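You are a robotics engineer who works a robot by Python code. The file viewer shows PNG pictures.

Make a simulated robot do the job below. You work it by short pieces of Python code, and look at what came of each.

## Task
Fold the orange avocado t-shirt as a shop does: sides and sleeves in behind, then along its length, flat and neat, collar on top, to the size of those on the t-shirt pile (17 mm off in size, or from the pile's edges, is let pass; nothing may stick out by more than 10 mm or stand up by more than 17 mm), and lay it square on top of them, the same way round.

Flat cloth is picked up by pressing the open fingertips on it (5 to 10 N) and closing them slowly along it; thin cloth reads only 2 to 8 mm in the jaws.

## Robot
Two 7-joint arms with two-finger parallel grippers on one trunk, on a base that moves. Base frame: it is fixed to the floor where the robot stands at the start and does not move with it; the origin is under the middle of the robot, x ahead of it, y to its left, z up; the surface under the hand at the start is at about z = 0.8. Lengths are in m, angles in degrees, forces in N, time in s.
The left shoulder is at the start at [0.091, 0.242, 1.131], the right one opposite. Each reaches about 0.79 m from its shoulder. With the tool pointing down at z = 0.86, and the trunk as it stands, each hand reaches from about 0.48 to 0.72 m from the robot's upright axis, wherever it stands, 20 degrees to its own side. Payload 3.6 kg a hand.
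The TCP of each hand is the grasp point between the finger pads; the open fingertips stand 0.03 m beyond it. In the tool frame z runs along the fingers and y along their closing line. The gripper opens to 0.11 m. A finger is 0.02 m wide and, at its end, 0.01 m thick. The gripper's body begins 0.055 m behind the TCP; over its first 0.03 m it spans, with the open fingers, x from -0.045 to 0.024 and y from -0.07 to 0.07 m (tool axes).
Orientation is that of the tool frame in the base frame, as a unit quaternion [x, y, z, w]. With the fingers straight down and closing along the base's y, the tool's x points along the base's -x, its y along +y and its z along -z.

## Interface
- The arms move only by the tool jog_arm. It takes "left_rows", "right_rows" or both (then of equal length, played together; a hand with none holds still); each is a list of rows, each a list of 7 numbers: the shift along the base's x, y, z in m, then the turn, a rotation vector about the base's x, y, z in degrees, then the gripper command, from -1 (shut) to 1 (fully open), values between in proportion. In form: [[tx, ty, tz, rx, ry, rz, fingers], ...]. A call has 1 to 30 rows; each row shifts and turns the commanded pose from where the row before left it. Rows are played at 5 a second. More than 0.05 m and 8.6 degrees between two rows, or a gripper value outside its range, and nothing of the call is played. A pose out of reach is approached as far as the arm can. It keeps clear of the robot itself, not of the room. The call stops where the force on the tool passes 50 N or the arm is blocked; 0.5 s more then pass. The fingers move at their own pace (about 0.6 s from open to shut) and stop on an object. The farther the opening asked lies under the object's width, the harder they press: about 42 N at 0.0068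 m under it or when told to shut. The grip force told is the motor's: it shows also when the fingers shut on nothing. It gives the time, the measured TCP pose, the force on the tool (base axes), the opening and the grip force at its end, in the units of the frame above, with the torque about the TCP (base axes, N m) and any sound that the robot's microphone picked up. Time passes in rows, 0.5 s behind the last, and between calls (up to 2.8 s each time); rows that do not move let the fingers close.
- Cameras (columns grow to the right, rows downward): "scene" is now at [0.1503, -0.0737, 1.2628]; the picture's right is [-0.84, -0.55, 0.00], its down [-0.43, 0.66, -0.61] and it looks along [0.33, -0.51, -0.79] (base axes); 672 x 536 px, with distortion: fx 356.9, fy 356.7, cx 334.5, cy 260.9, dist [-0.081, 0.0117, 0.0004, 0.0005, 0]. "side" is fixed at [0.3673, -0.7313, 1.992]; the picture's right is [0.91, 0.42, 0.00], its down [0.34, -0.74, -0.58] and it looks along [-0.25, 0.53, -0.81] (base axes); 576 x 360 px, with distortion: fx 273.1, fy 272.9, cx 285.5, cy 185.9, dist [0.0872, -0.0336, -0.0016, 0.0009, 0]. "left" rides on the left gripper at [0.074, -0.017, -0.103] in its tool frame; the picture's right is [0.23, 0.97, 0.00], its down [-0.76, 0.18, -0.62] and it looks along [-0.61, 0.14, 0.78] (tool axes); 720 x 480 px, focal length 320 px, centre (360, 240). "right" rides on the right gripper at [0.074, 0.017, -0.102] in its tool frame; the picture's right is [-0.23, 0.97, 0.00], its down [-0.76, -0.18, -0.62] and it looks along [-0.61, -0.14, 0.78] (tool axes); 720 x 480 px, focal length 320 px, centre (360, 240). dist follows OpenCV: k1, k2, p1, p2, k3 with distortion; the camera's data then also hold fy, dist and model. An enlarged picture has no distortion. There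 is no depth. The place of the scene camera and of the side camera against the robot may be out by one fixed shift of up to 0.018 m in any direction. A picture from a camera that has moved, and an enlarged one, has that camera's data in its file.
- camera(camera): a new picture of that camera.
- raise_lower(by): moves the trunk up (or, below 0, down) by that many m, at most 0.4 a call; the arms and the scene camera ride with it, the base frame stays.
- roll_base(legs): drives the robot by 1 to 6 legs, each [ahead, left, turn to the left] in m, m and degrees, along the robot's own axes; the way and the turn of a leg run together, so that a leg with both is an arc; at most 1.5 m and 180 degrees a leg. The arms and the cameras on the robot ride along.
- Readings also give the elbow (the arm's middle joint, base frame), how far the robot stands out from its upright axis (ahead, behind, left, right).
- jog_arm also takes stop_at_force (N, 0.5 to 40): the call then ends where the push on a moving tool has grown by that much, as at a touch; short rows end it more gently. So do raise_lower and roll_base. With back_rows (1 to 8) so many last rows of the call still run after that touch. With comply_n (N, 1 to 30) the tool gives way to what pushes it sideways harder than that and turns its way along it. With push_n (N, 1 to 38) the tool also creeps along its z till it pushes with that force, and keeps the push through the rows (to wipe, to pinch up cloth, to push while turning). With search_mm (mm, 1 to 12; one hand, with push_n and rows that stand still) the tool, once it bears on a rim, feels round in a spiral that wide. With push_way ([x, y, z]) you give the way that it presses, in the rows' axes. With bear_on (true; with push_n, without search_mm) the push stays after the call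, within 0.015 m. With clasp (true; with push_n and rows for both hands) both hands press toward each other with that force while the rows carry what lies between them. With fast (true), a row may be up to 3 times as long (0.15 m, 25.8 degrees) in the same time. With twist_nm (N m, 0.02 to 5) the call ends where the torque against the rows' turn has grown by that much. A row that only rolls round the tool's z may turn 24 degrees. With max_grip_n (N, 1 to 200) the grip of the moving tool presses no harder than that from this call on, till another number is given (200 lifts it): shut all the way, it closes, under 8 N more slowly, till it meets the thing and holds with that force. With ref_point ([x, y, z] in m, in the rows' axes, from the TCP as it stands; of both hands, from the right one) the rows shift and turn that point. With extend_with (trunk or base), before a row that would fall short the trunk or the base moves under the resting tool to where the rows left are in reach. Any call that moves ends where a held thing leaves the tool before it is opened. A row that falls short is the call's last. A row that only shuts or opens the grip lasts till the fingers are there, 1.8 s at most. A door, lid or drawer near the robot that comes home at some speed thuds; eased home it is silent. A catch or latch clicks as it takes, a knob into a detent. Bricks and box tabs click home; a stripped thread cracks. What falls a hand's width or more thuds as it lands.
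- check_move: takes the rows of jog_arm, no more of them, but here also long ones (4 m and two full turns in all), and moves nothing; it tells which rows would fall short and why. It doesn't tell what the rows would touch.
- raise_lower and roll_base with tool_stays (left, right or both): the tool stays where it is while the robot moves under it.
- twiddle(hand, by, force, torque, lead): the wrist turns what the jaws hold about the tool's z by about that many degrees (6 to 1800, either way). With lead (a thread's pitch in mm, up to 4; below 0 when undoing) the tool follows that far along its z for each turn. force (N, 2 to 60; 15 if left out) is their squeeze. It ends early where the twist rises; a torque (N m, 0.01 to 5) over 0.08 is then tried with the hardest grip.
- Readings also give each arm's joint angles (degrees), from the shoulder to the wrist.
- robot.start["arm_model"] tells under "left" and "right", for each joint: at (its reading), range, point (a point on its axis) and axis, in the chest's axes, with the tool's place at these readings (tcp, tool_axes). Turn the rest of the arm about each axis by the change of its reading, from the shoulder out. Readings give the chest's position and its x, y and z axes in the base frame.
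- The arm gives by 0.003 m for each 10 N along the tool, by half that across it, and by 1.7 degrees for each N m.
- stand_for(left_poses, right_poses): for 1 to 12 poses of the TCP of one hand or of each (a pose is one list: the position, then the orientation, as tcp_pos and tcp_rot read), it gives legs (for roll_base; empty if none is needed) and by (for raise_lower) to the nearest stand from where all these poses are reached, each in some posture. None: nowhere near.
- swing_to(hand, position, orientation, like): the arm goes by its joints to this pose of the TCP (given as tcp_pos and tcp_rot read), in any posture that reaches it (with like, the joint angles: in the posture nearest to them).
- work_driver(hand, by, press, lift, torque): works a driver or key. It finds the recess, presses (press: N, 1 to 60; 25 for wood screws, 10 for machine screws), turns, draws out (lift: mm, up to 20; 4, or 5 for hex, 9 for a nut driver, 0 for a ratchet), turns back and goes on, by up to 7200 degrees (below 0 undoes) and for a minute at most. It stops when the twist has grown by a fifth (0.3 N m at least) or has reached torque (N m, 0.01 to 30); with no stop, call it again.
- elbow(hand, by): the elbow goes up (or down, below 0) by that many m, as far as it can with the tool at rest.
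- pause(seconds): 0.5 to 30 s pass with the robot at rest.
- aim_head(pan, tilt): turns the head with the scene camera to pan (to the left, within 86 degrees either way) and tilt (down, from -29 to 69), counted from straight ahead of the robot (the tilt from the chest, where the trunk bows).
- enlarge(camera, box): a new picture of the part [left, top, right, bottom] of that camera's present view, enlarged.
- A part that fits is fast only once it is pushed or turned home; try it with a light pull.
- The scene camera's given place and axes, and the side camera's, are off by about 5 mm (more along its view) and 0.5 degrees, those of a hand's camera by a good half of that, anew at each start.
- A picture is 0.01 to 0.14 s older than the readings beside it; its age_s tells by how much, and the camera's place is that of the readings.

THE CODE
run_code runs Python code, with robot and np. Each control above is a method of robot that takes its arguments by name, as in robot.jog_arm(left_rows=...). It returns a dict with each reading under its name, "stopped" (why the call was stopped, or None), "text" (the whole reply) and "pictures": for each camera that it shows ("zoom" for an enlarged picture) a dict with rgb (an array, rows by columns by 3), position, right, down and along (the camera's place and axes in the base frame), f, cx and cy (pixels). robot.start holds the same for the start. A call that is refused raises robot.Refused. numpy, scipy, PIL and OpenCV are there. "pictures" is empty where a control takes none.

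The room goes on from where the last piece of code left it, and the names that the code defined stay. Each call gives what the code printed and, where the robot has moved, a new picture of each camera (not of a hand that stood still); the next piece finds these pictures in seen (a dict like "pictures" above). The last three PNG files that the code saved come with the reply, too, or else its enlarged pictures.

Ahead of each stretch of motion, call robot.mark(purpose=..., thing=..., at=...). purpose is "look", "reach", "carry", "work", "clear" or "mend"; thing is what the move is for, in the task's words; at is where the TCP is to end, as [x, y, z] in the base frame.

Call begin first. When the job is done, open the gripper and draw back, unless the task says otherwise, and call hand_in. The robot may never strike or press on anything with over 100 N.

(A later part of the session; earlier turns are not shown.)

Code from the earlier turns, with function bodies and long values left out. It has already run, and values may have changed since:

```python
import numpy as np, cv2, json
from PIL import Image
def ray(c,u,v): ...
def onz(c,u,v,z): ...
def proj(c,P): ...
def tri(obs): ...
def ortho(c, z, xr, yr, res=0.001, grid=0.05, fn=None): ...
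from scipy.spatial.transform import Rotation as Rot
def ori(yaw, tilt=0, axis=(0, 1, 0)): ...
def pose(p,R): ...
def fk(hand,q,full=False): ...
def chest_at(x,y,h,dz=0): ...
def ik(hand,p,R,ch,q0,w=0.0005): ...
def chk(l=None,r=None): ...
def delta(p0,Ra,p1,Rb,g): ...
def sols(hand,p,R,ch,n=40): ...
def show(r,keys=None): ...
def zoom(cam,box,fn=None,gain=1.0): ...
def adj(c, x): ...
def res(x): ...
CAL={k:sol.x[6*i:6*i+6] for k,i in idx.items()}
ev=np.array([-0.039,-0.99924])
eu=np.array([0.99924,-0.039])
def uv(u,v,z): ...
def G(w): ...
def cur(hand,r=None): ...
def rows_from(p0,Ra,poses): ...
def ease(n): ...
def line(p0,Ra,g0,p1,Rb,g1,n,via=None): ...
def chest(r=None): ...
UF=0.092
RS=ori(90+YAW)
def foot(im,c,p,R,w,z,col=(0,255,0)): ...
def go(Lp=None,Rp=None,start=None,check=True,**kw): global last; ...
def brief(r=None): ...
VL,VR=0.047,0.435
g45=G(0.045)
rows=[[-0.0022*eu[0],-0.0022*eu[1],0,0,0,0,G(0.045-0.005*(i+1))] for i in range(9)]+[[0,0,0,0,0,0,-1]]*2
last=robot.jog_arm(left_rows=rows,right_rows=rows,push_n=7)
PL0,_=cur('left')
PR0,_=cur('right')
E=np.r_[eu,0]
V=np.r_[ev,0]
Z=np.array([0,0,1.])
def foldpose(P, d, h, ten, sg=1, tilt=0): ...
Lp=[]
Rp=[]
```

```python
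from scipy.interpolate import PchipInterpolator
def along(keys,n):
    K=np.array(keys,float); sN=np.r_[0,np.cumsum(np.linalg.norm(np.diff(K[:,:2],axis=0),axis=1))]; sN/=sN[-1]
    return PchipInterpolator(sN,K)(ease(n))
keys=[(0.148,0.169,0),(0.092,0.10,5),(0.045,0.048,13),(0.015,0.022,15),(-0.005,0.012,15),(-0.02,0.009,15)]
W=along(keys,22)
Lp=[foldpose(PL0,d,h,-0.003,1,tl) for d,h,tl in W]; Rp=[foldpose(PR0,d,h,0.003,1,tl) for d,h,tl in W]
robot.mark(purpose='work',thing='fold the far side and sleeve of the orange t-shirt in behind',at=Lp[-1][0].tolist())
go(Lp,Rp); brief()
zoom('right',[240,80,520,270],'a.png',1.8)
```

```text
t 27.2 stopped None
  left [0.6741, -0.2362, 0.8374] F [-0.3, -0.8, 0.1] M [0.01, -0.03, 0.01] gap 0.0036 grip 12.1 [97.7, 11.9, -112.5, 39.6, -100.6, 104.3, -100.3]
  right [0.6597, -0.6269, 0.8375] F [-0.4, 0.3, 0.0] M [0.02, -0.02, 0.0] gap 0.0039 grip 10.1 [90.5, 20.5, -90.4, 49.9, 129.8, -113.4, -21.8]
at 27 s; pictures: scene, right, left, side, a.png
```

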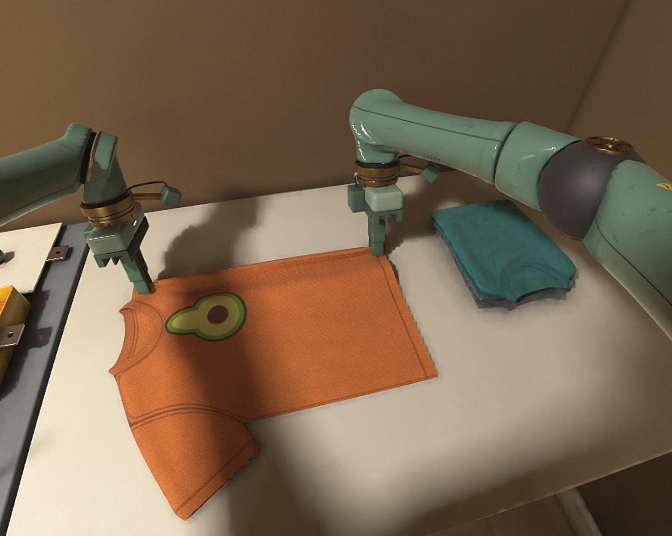

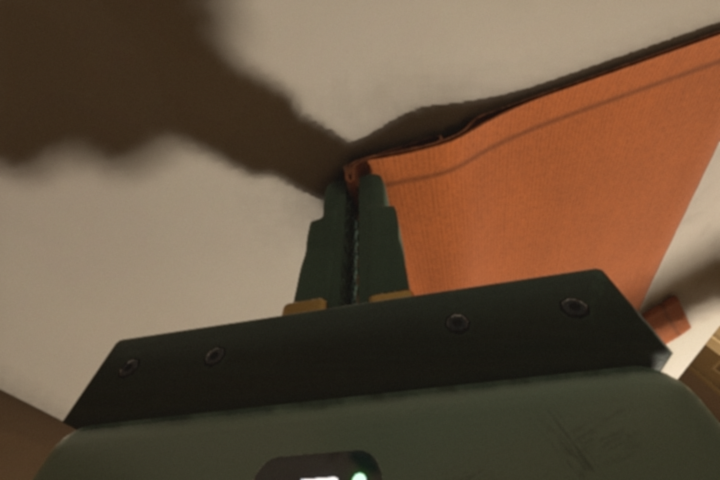

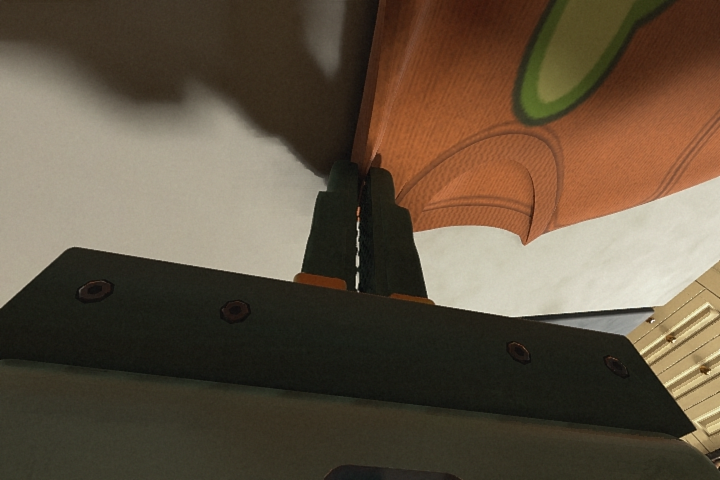

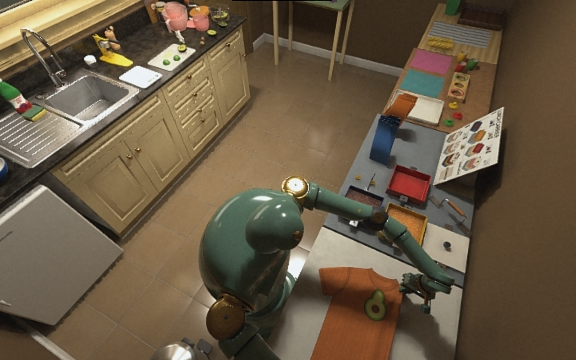

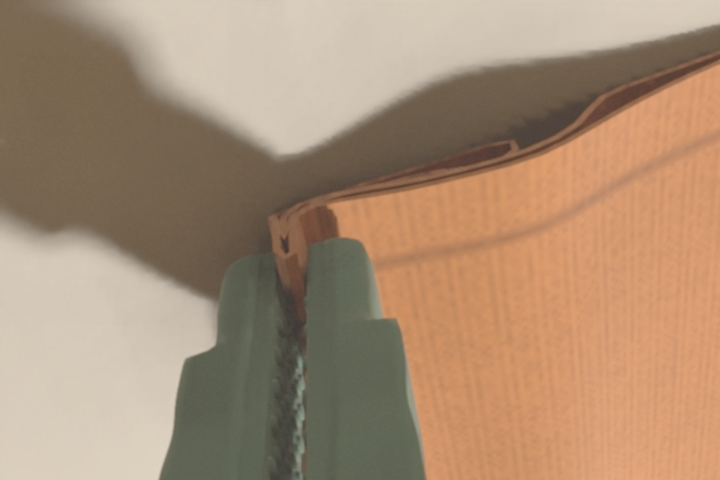

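```python
def release_and_hover(h,target,Rt,gt,sg=1):
    p,R=cur(h); out=[]
    for w,dz,do in ((0.012,0.001,0.002),(0.024,0.004,0.004),(0.036,0.009,0.005),(0.045,0.02,0.005),(0.045,0.036,0.003)):
        out.append((p+Z*dz+E*do*sg,R,G(w)))
    p1=out[-1][0]
    via=np.r_[p1[:2]*0.9+0.1*target[:2],target[2]+0.025]
    return out+line(p1,R,G(0.045),target,Rt,gt,9,via=via)
Lp=release_and_hover('left',uv(-0.072,VL,0.895),RS,g45); Rp=release_and_hover('right',uv(-0.072,VR,0.895),RS,g45)
robot.mark(purpose='clear',thing='orange t-shirt, far fold',at=Lp[4][0].tolist())
go(Lp[:5],Rp[:5]); brief()
robot.mark(purpose='reach',thing='orange t-shirt, near fold line',at=Lp[-1][0].tolist())
go(Lp[5:],Rp[5:]); brief()
P3=dict(seen)
c=robot.camera(camera='scene')['pictures']['scene']
ortho(adj(c,CAL['scene']),0.805,(0.28,0.78),(-0.72,-0.12),0.0007,grid=0.02,fn='a.png')
zoom('scene',[90,220,450,530],'b.png',1.3)
```

```text
t 28.5 stopped None
  left [0.6769, -0.2354, 0.8728] F [0.0, -0.4, 0.7] M [0.04, -0.02, 0.0] gap 0.0447 grip 0.1 [101.8, 12.6, -113.2, 41.5, -100.7, 108.0, -101.1]
  right [0.6629, -0.6277, 0.8734] F [-0.3, -0.3, 0.1] M [0.03, -0.04, -0.01] gap 0.045 grip 0.0 [93.9, 21.2, -90.0, 51.3, 134.0, -118.3, -18.2]
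t 30.8 stopped None
  left [0.5029, -0.2321, 0.8949] F [0.2, -0.4, 0.4] M [0.05, 0.02, 0.0] gap 0.0447 grip 0.1 [109.5, 45.8, -108.7, 118.6, -118.0, 90.4, -46.6]
  right [0.4878, -0.6193, 0.8947] F [-0.1, 0.0, 0.3] M [0.0, -0.02, 0.01] gap 0.045 grip 0.1 [97.8, 50.1, -94.8, 121.8, 116.0, -102.2, 16.0]
at 31 s; pictures: scene, right, left, side, a.png, b.png
```

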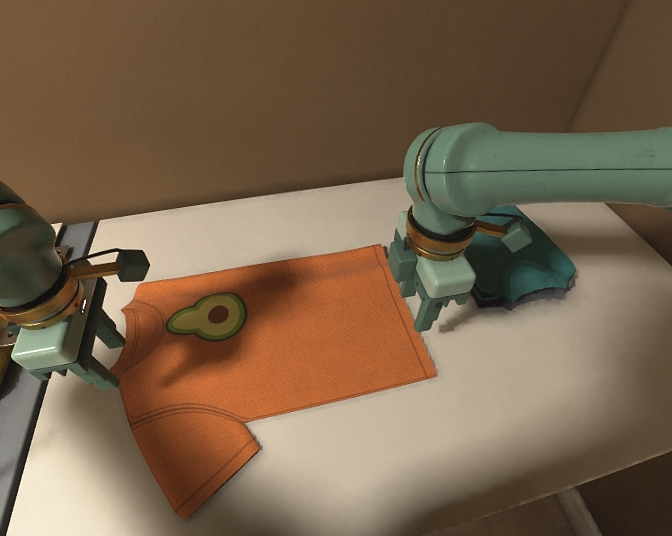

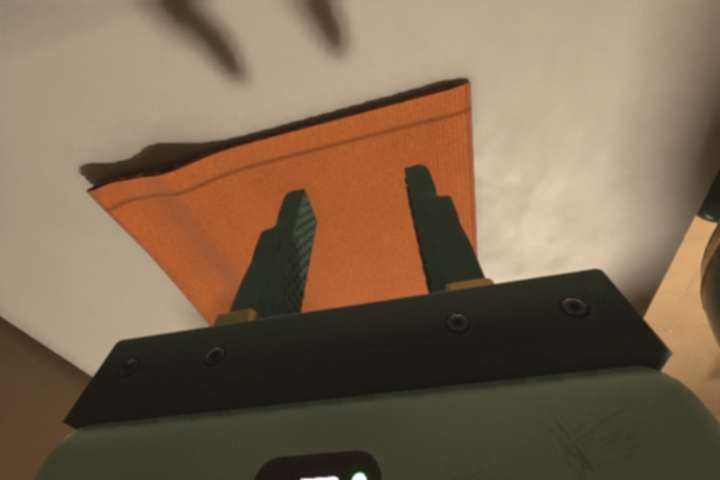

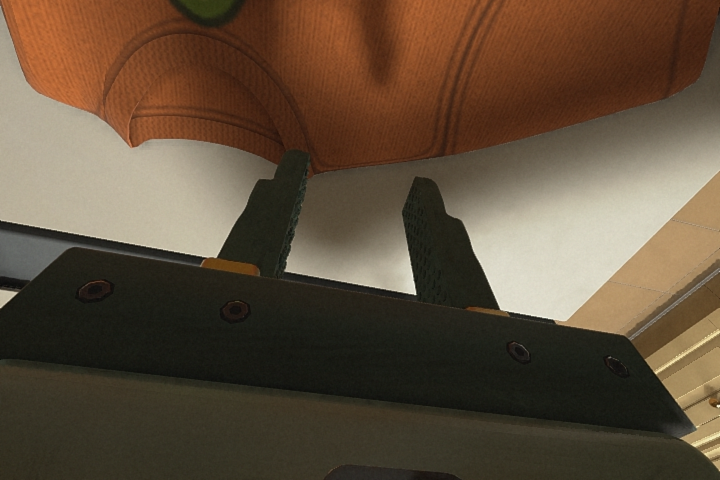

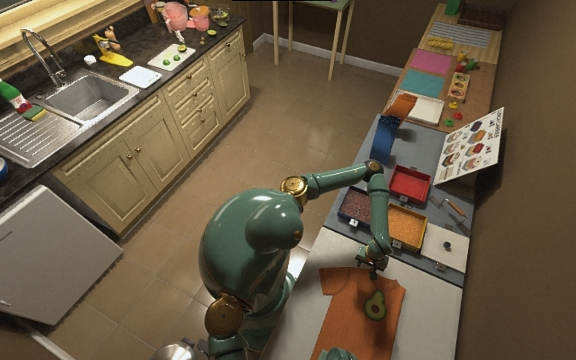

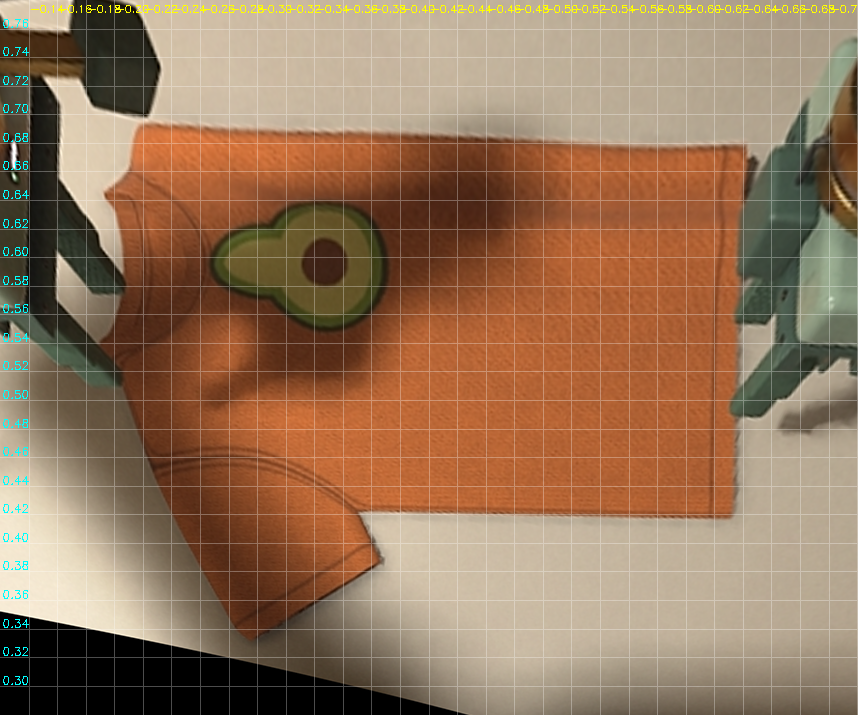

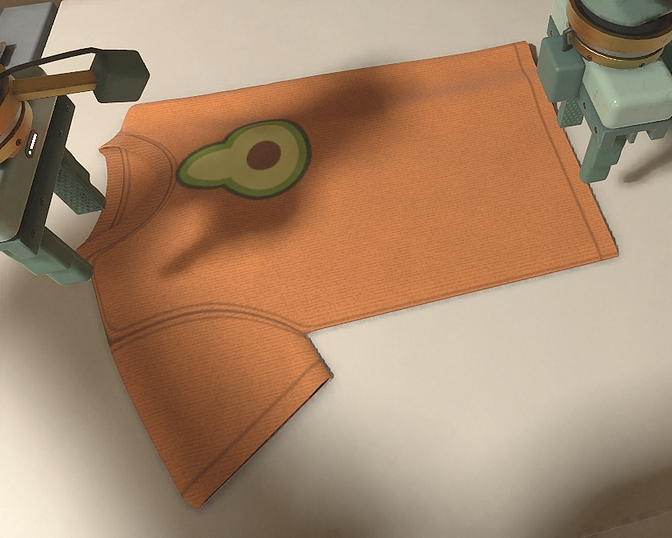

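```python
A={k:adj(P3[k],CAL[k]) for k in CAL}
print('hem fold corner',tri([(A['scene'],382,244),(A['right'],87,190)]),onz(A['right'],87,190,0.806),onz(A['scene'],382,244,0.806))
print('hem near corner',tri([(A['scene'],437,376),(A['right'],470,82)]),onz(A['right'],470,82,0.803),onz(A['scene'],437,376,0.803))
print('far collar',tri([(A['scene'],119,310),(A['left'],132,147)]))
print('far shoulder',tri([(A['scene'],137,285),(A['left'],35,88)]))
print('sleeve seam top',tri([(A['scene'],131,425),(A['left'],443,156)]))
print('sleeve tip',tri([(A['scene'],187,520),(A['left'],700,80)]))
def ortho2(c,z,xr,yr,res,fn,gain=1.3,grid=0.02):
    im=ortho(c,z,xr,yr,res,grid=0); im=((im/255.)**(1/gain)*255).astype(np.uint8); ov=im.copy()
    gx=np.arange(np.ceil(xr[0]/grid)*grid,xr[1],grid); gy=np.arange(np.ceil(yr[0]/grid)*grid,yr[1],grid)
    for g in gx: r=int(round((xr[1]-g)/res)); cv2.line(ov,(0,r),(im.shape[1],r),(255,255,255),1)
    for g in gy: r=int(round((yr[1]-g)/res)); cv2.line(ov,(r,0),(r,im.shape[0]),(255,255,255),1)
    im=cv2.addWeighted(ov,0.25,im,0.75,0)
    for g in gx: r=int(round((xr[1]-g)/res)); cv2.putText(im,'%d'%round(g*100),(2,r+4),0,0.4,(0,0,255),1)
    for g in gy: r=int(round((yr[1]-g)/res)); cv2.putText(im,'%d'%round(-g*100),(r-8,12),0,0.4,(0,0,255),1)
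    if fn: Image.fromarray(im).save(fn)
    return im
ortho2(A['left'],0.806,(0.30,0.72),(-0.32,-0.14),0.0005,'a.png')
ortho2(A['right'],0.805,(0.38,0.72),(-0.68,-0.45),0.0005,'b.png')
zoom('right',[60,110,260,243],'c.png',1.8)
```

```text
hem fold corner (array([ 0.76 , -0.668,  0.749]), [0.026, 0.026]) [ 0.753 -0.671  0.806] [ 0.675 -0.644  0.806]
hem near corner (array([ 0.488, -0.648,  0.678]), [0.0434, 0.0434]) [ 0.586 -0.658  0.803] [ 0.418 -0.633  0.803]
far collar (array([ 0.832, -0.096,  0.572]), [0.0294, 0.0294])
far shoulder (array([ 0.852, -0.167,  0.638]), [0.035, 0.035])
sleeve seam top (array([ 0.516, -0.167,  0.65 ]), [0.011, 0.011])
sleeve tip (array([ 0.346, -0.284,  0.721]), [0.0127, 0.0127])
at 31 s; pictures: a.png, b.png, c.png
```

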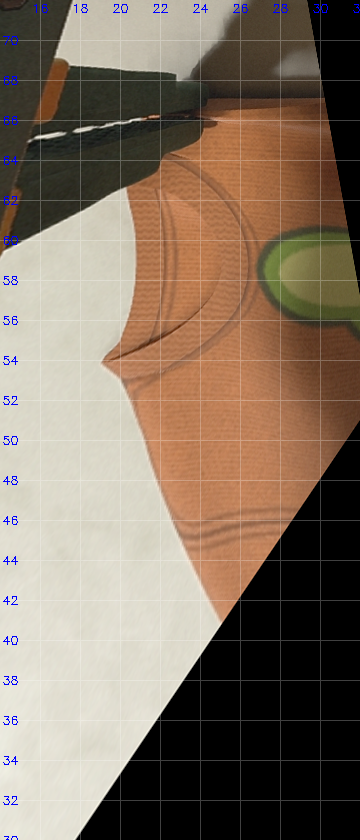

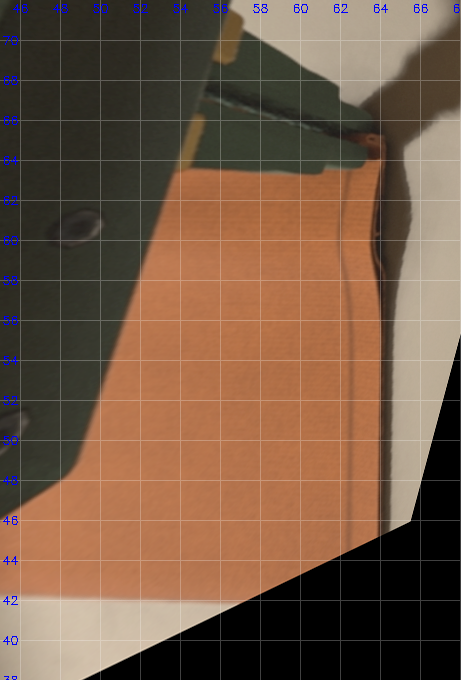

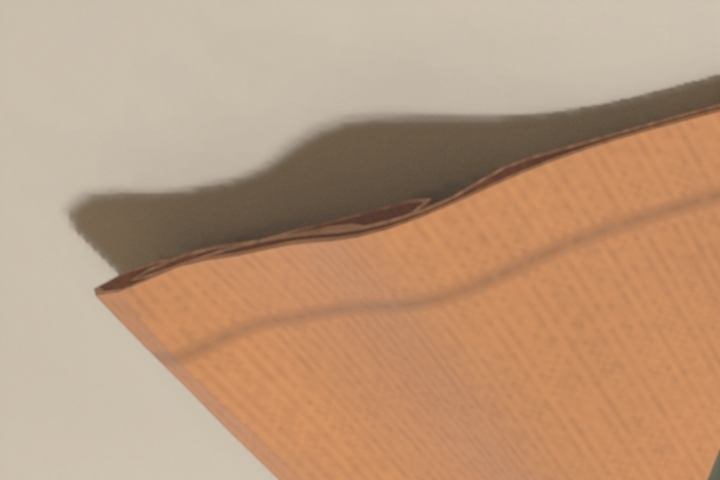

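```python
def snap(cams=('scene','left','right')):
    return {k:adj(robot.camera(camera=k)['pictures'][k],CAL[k]) for k in cams}
A=snap()
print('hem fold corner',tri([(A['scene'],382,244),(A['right'],87,190)]),onz(A['right'],87,190,0.806),onz(A['scene'],382,244,0.806))
print('hem near corner',tri([(A['scene'],437,376),(A['right'],470,82)]),onz(A['right'],470,82,0.803),onz(A['scene'],437,376,0.803))
print('far collar',tri([(A['scene'],119,310),(A['left'],132,147)]))
print('far shoulder',tri([(A['scene'],137,285),(A['left'],35,88)]))
print('sleeve seam top',tri([(A['scene'],131,425),(A['left'],443,156)]))
print('sleeve tip',tri([(A['scene'],187,520),(A['left'],700,80)]))
ortho2(A['left'],0.806,(0.30,0.72),(-0.32,-0.14),0.0005,'a.png')
ortho2(A['right'],0.805,(0.38,0.72),(-0.68,-0.45),0.0005,'b.png')
ortho2(A['scene'],0.806,(0.3,0.74),(-0.68,-0.16),0.0006,'c.png');
```

```text
hem fold corner (array([ 0.669, -0.642,  0.811]), [0.0008, 0.0008]) [ 0.674 -0.64   0.806] [ 0.675 -0.644  0.806]
hem near corner (array([ 0.416, -0.635,  0.801]), [0.0032, 0.0032]) [ 0.414 -0.638  0.803] [ 0.418 -0.633  0.803]
far collar (array([ 0.634, -0.199,  0.816]), [0.002, 0.002])
far shoulder (array([ 0.615, -0.254,  0.884]), [0.0002, 0.0002])
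sleeve seam top (array([ 0.45, -0.23,  0.81]), [0.0001, 0.0001])
sleeve tip (array([ 0.33 , -0.298,  0.808]), [0.0003, 0.0003])
at 31 s; pictures: a.png, b.png, c.png
```

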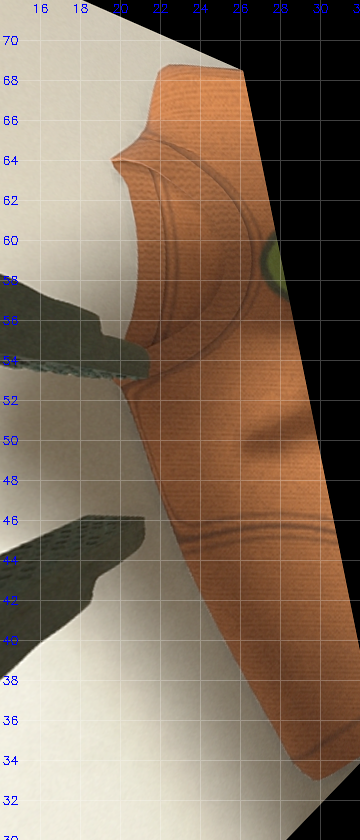

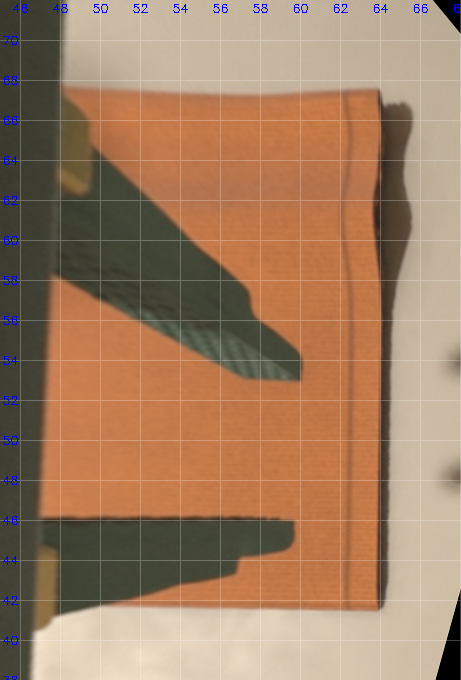

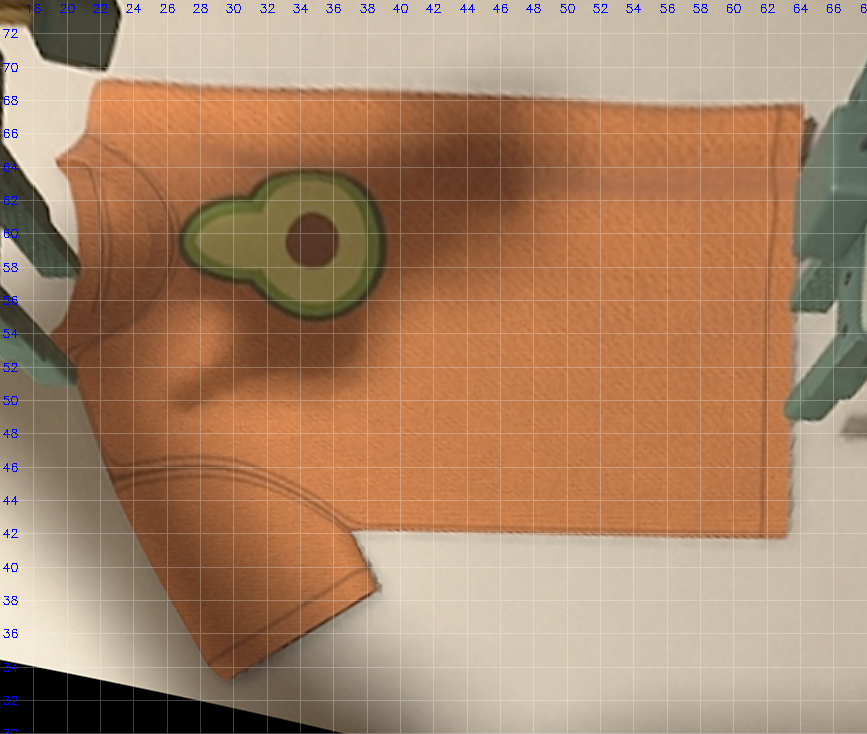

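```python
pl,Rl=cur('left'); pr,Rr_=cur('right')
TL=np.array([0.5055,-0.2365,0.836]); TR=np.array([0.4935,-0.6225,0.837])
robot.mark(purpose='reach',thing='orange t-shirt, near fold line at shoulder and hem',at=[0.5055,-0.2365,0.829])
if go(line(pl,Rl,g45,TL,RS,g45,5),line(pr,Rr_,g45,TR,RS,g45,5)):
    brief()
    still=[[0,0,0,0,0,0,g45]]*6
    last=robot.jog_arm(left_rows=still,right_rows=still,push_n=7); brief()
    if min(last['left_ft_force'][2],last['right_ft_force'][2])>4.5:
        robot.mark(purpose='work',thing='pinch up the orange t-shirt on the near fold line',at=[0.526,-0.237,0.829])
        rows=[[0.00228*eu[0],0.00228*eu[1],0,0,0,0,G(0.045-0.005*i)] for i in range(9)]+[[0,0,0,0,0,0,-1]]*3
        last=robot.jog_arm(left_rows=rows,right_rows=rows,push_n=7); brief()
zoom('right',[220,90,460,250],'a.png',1.5)
A=snap(); ortho2(A['scene'],0.806,(0.3,0.74),(-0.68,-0.16),0.0006,'c.png');
```

```text
t 32.2 stopped None
  left [0.5058, -0.2366, 0.8357] F [0.2, -0.2, 0.3] M [0.03, 0.01, 0.01] gap 0.0447 grip 0.1 [102.0, 42.9, -111.0, 114.5, -123.0, 84.7, -43.6]
  right [0.4935, -0.6218, 0.8368] F [-0.2, -0.4, 0.2] M [0.05, -0.03, 0.0] gap 0.045 grip 0.0 [89.3, 49.0, -95.8, 117.8, 105.2, -96.8, 11.7]
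t 33.5 stopped None
  left [0.5055, -0.2367, 0.8295] F [0.0, 1.4, 6.6] M [0.02, 0.01, 0.0] gap 0.0447 grip 0.1 [101.1, 42.6, -111.2, 114.0, -123.6, 84.1, -43.2]
  right [0.4936, -0.6224, 0.8304] F [0.5, -1.4, 9.5] M [-0.07, 0.06, 0.02] gap 0.045 grip 0.1 [88.3, 48.9, -95.9, 117.2, 103.8, -96.1, 11.3]
t 40.9 stopped None
  left [0.5253, -0.2379, 0.8295] F [-1.2, 0.5, 6.9] M [0.0, -0.03, 0.0] gap 0.0042 grip 12.8 [100.9, 41.1, -110.5, 109.4, -121.8, 83.7, -46.5]
  right [0.5132, -0.623, 0.8301] F [-1.0, -0.8, 8.2] M [-0.06, 0.03, 0.01] gap 0.0045 grip 5.7 [88.5, 47.1, -95.2, 112.7, 104.8, -96.2, 8.6]
at 41 s; pictures: scene, right, left, side, a.png, c.png
```

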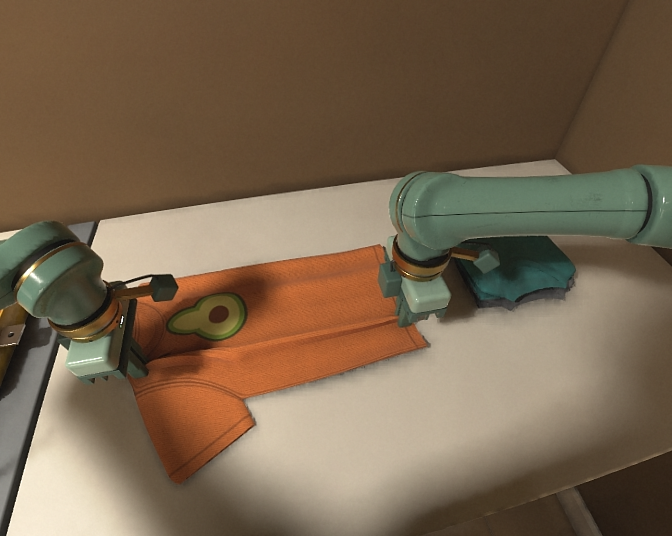

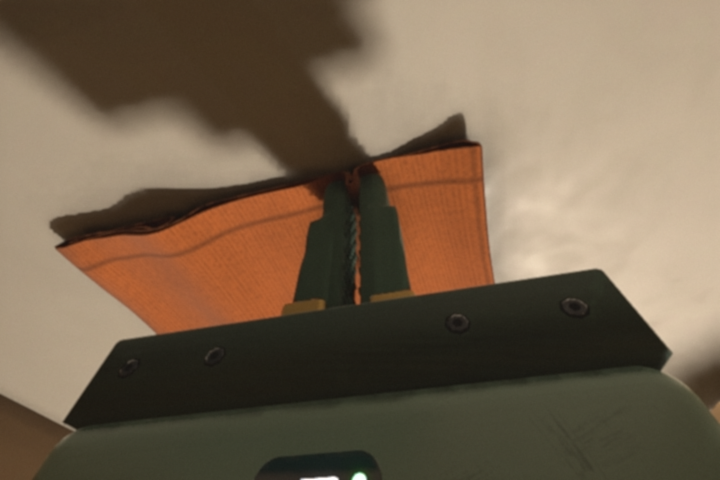

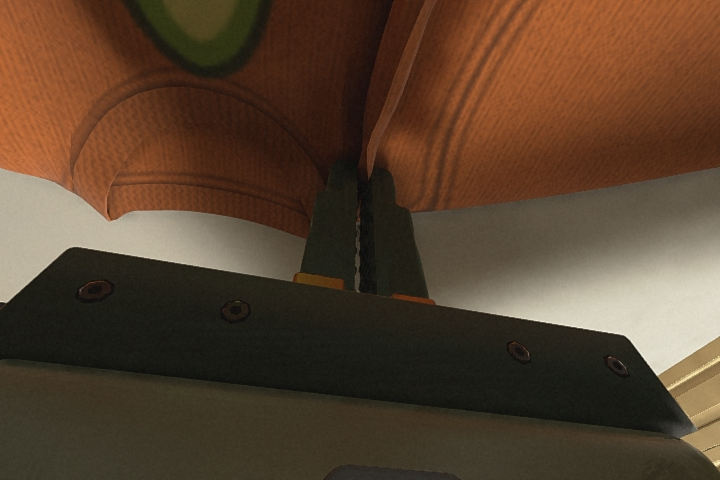

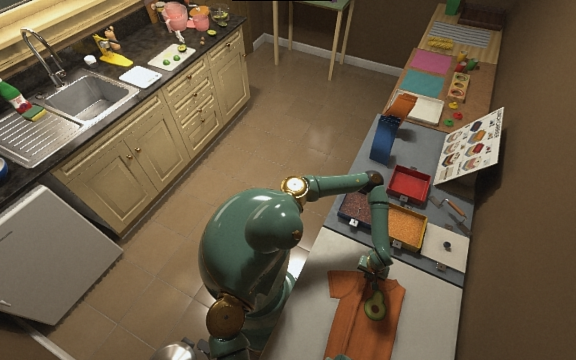

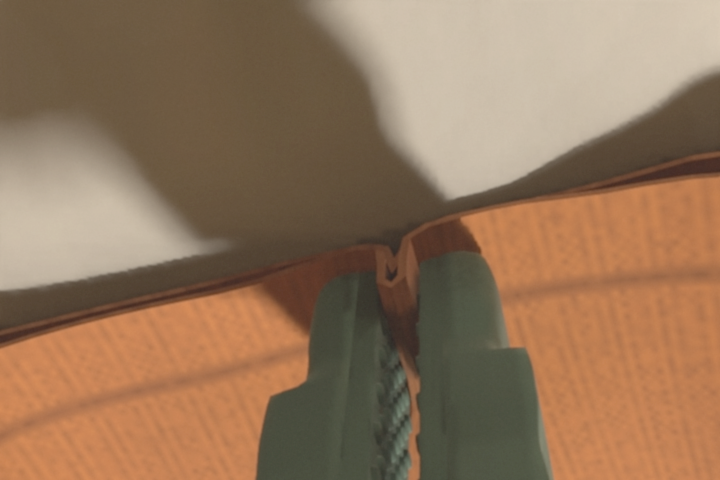

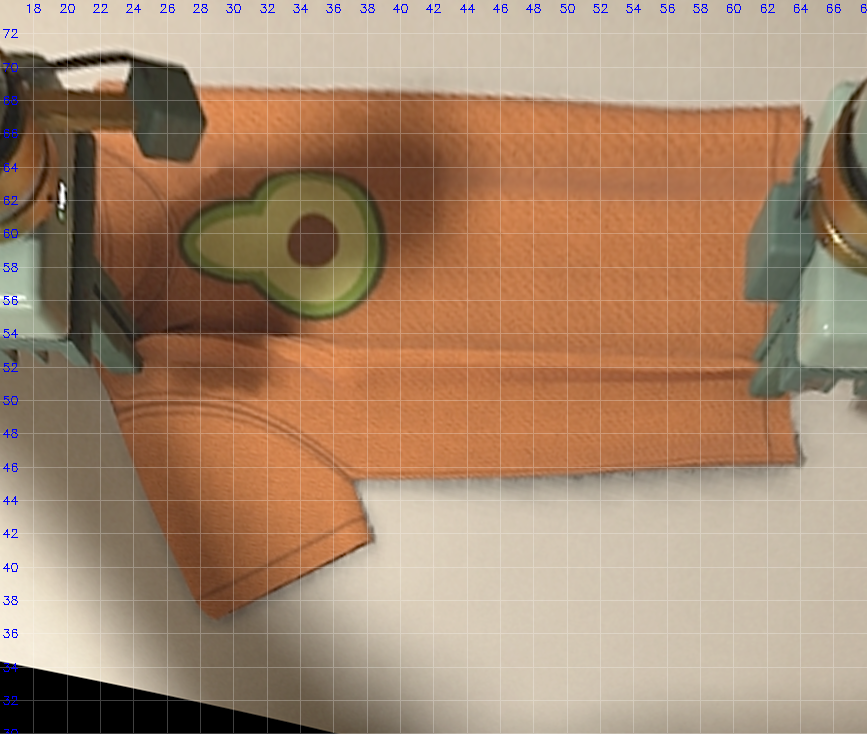

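```python
PL0,_=cur('left'); PR0,_=cur('right')
W=along([(0,0),(0.018,0.04),(0.05,0.08),(0.093,0.12),(0.13,0.15),(0.151,0.170)],18)
Lp=[];Rp=[]
for i,(d,h) in enumerate(W):
    ten=0.003*min(1,(i+1)/5)
    Lp.append(foldpose(PL0,d,h+0.002,-ten,-1)); Rp.append(foldpose(PR0,d,h+0.002,ten,-1))
robot.mark(purpose='work',thing='lift the near fold line of the orange t-shirt so that side and sleeve hang',at=Lp[-1][0].tolist())
go(Lp,Rp); brief()
zoom('scene',[90,120,420,384],'a.png',1.4); zoom('right',[270,40,480,200],'b.png',1.8)
```

```text
t 45.1 stopped None
  left [0.677, -0.2405, 0.9979] F [-0.4, -0.6, -0.2] M [0.0, -0.05, -0.02] gap 0.0042 grip 11.8 [117.0, 24.3, -107.6, 67.3, -105.0, 103.5, -84.2]
  right [0.6646, -0.6316, 0.9991] F [-0.1, 0.4, -0.2] M [0.02, 0.0, -0.01] gap 0.0045 grip 4.9 [107.5, 31.3, -89.3, 72.6, 133.2, -117.2, -6.9]
at 45 s; pictures: scene, right, left, side, a.png, b.png
```

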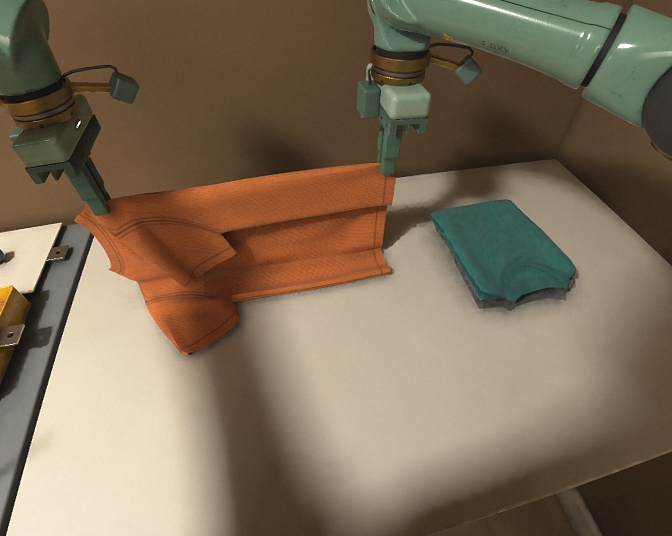

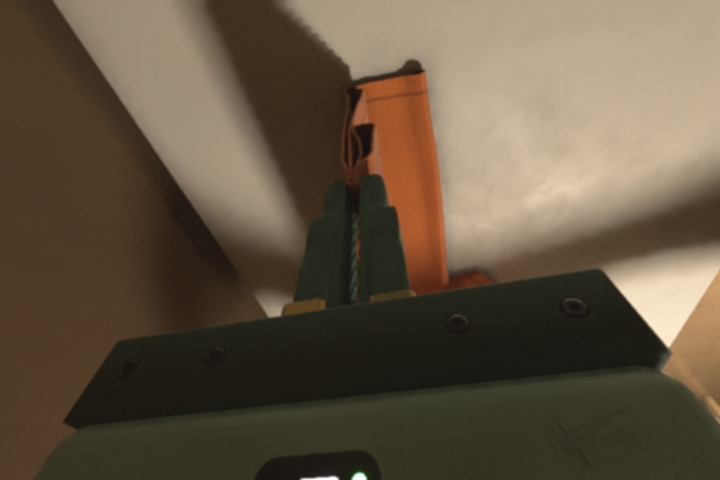

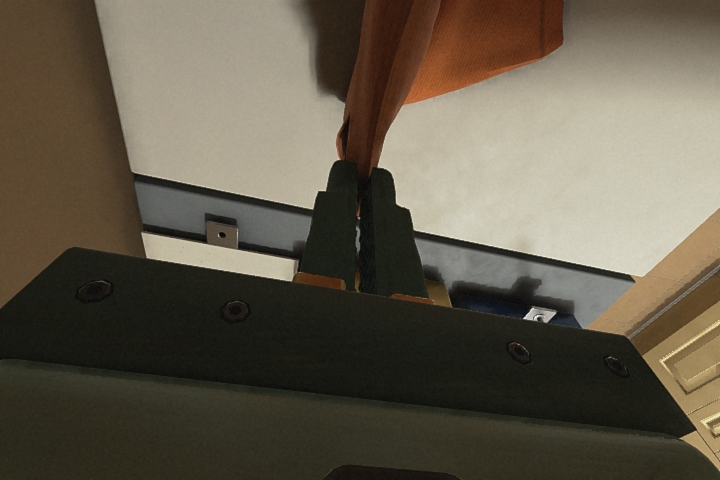

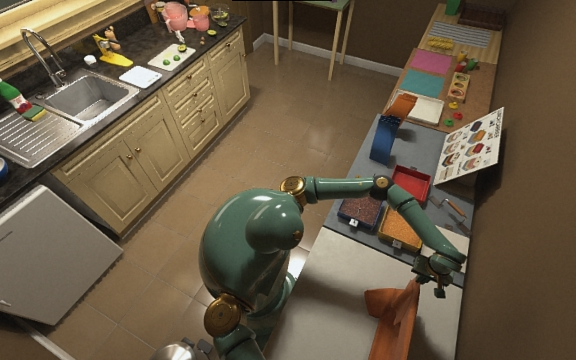

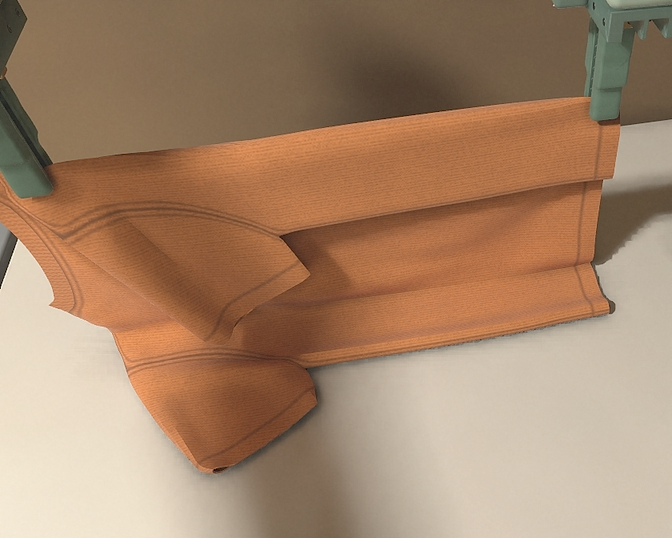

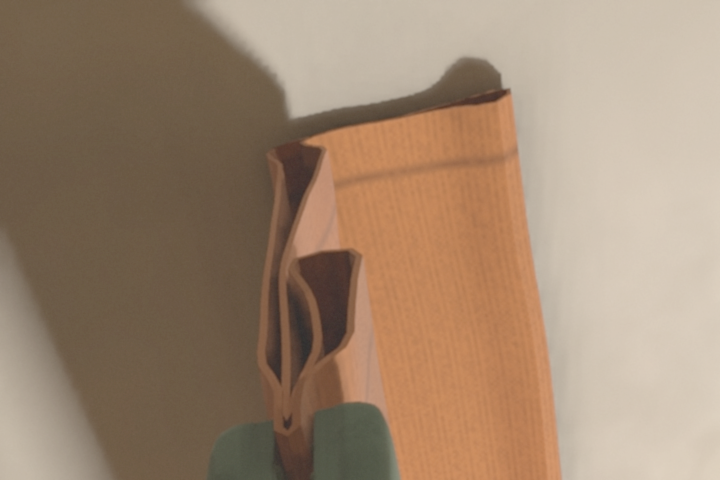

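```python
z=adj(zoom('scene',[140,215,270,319],'a.png',1.4),CAL['scene'])
zz=adj(zoom('scene',[90,120,420,384]),CAL['scene'])
def ony(c,u,v,y):
    p,d=ray(c,u,v); return p+d*(y-p[1])/d[1]
for y in (-0.29,-0.30,-0.31): print(y,ony(zz,222,343,y))
print('first sleeve tip',onz(zz,213,472,0.805),'armpit',onz(zz,308,365,0.805),'hem flap corner',onz(zz,608,314,0.804),'bend',onz(zz,592,263,0.806))
zs2=zoom('side',[340,265,460,360],'b.png',1.5)
zoom('left',[300,0,580,187],'c.png',1.8);
```

```text
-0.29 [ 0.707 -0.29   0.747]
-0.3 [ 0.678 -0.3    0.781]
-0.31 [ 0.649 -0.31   0.815]
first sleeve tip [ 0.537 -0.302  0.805] armpit [ 0.616 -0.375  0.805] hem flap corner [ 0.605 -0.633  0.804] bend [ 0.665 -0.64   0.806]
at 46 s; pictures: a.png, b.png, c.png
```

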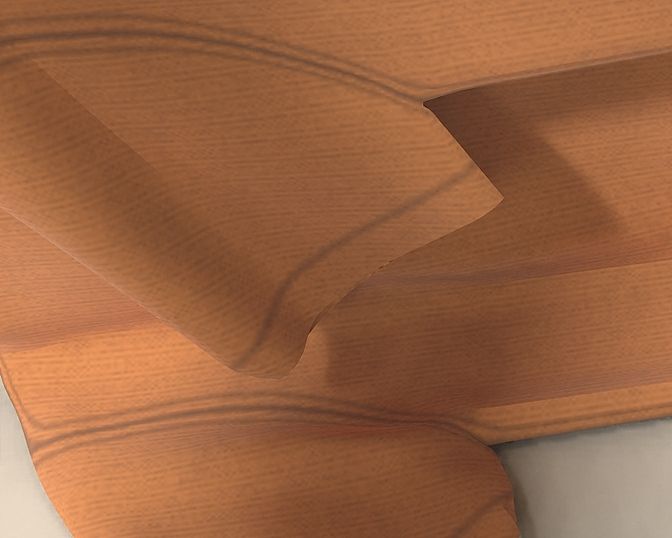

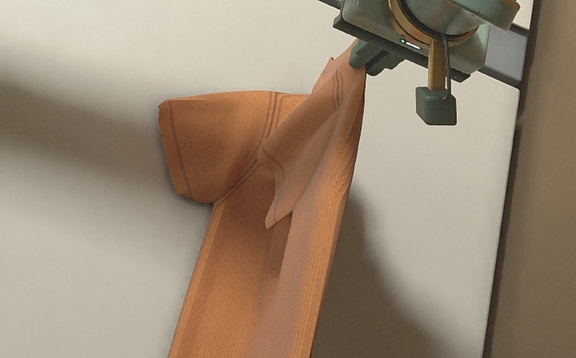

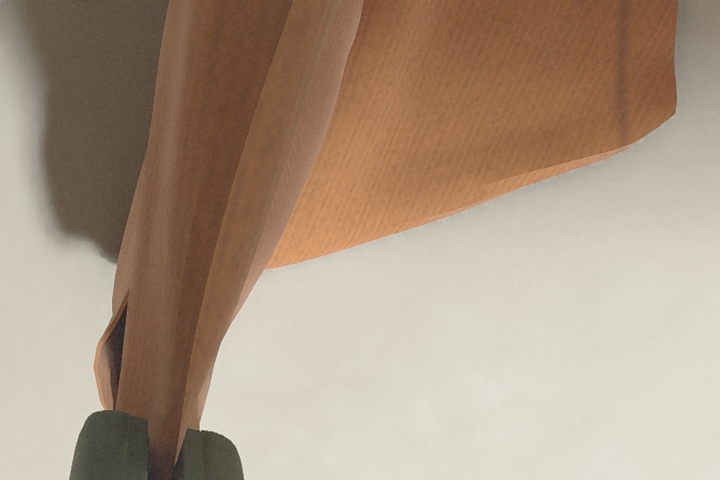

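```python
zs3=zoom('side',[370,275,420,335],'b.png',1.6)
off=onz(zz,213,472,0.805)-onz(zs2,162,103,0.805); off2=onz(zz,308,365,0.805)-onz(zs2,213,204,0.805); print(off,off2)
zs2c=dict(zs2,position=np.array(zs2['position'])+(off+off2)/2)
for px in ((258,150),(262,160),(273,180)): print(px,tri([(zz,222,343),(zs2c,*px)]))
print('corner',tri([(zz,311,277),(zs2c,270,229)]))
```

```text
[ 0.005  0.001 -0.   ] [0.009 0.004 0.   ]
(258, 150) (array([ 0.639, -0.313,  0.826]), [0.0006, 0.0006])
(262, 160) (array([ 0.649, -0.313,  0.813]), [0.0029, 0.0029])
(273, 180) (array([ 0.671, -0.311,  0.785]), [0.0094, 0.0094])
corner (array([ 0.658, -0.393,  0.862]), [0.0001, 0.0001])
at 46 s; pictures: b.png
```

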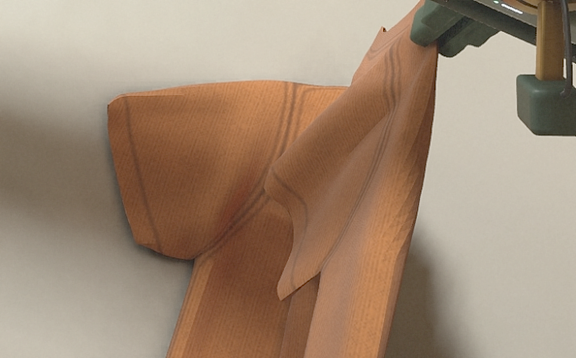

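```python
keys=[(0.151,0.168,0),(0.163,0.159,5),(0.160,0.150,9),(0.122,0.143,16),(0.096,0.123,19),(0.071,0.085,20),(0.049,0.050,20),(0.022,0.022,20),(0.008,0.013,20),(-0.002,0.010,20)]
W=along(keys,28)
Lp=[foldpose(PL0,d,h,-0.0035,-1,tl) for d,h,tl in W]; Rp=[foldpose(PR0,d,h,0.0035,-1,tl) for d,h,tl in W]
robot.mark(purpose='work',thing='fold the near side and sleeve of the orange t-shirt in behind',at=Lp[-1][0].tolist())
go(Lp,Rp); brief()
zoom('right',[60,100,420,340],'a.png',1.8); zoom('scene',[90,220,420,484],'b.png',1.4)
```

```text
t 51.9 stopped None
  left [0.5138, -0.2343, 0.8381] F [0.5, -0.9, 0.5] M [-0.01, 0.09, -0.01] gap 0.0042 grip 11.5 [101.1, 47.1, -113.9, 126.4, -149.3, 81.3, -26.3]
  right [0.5011, -0.6271, 0.8385] F [0.0, 0.6, 0.1] M [0.05, -0.01, 0.04] gap 0.0045 grip 5.5 [85.7, 53.6, -97.1, 129.6, 77.7, -93.4, 21.6]
at 52 s; pictures: scene, right, left, side, a.png, b.png
```

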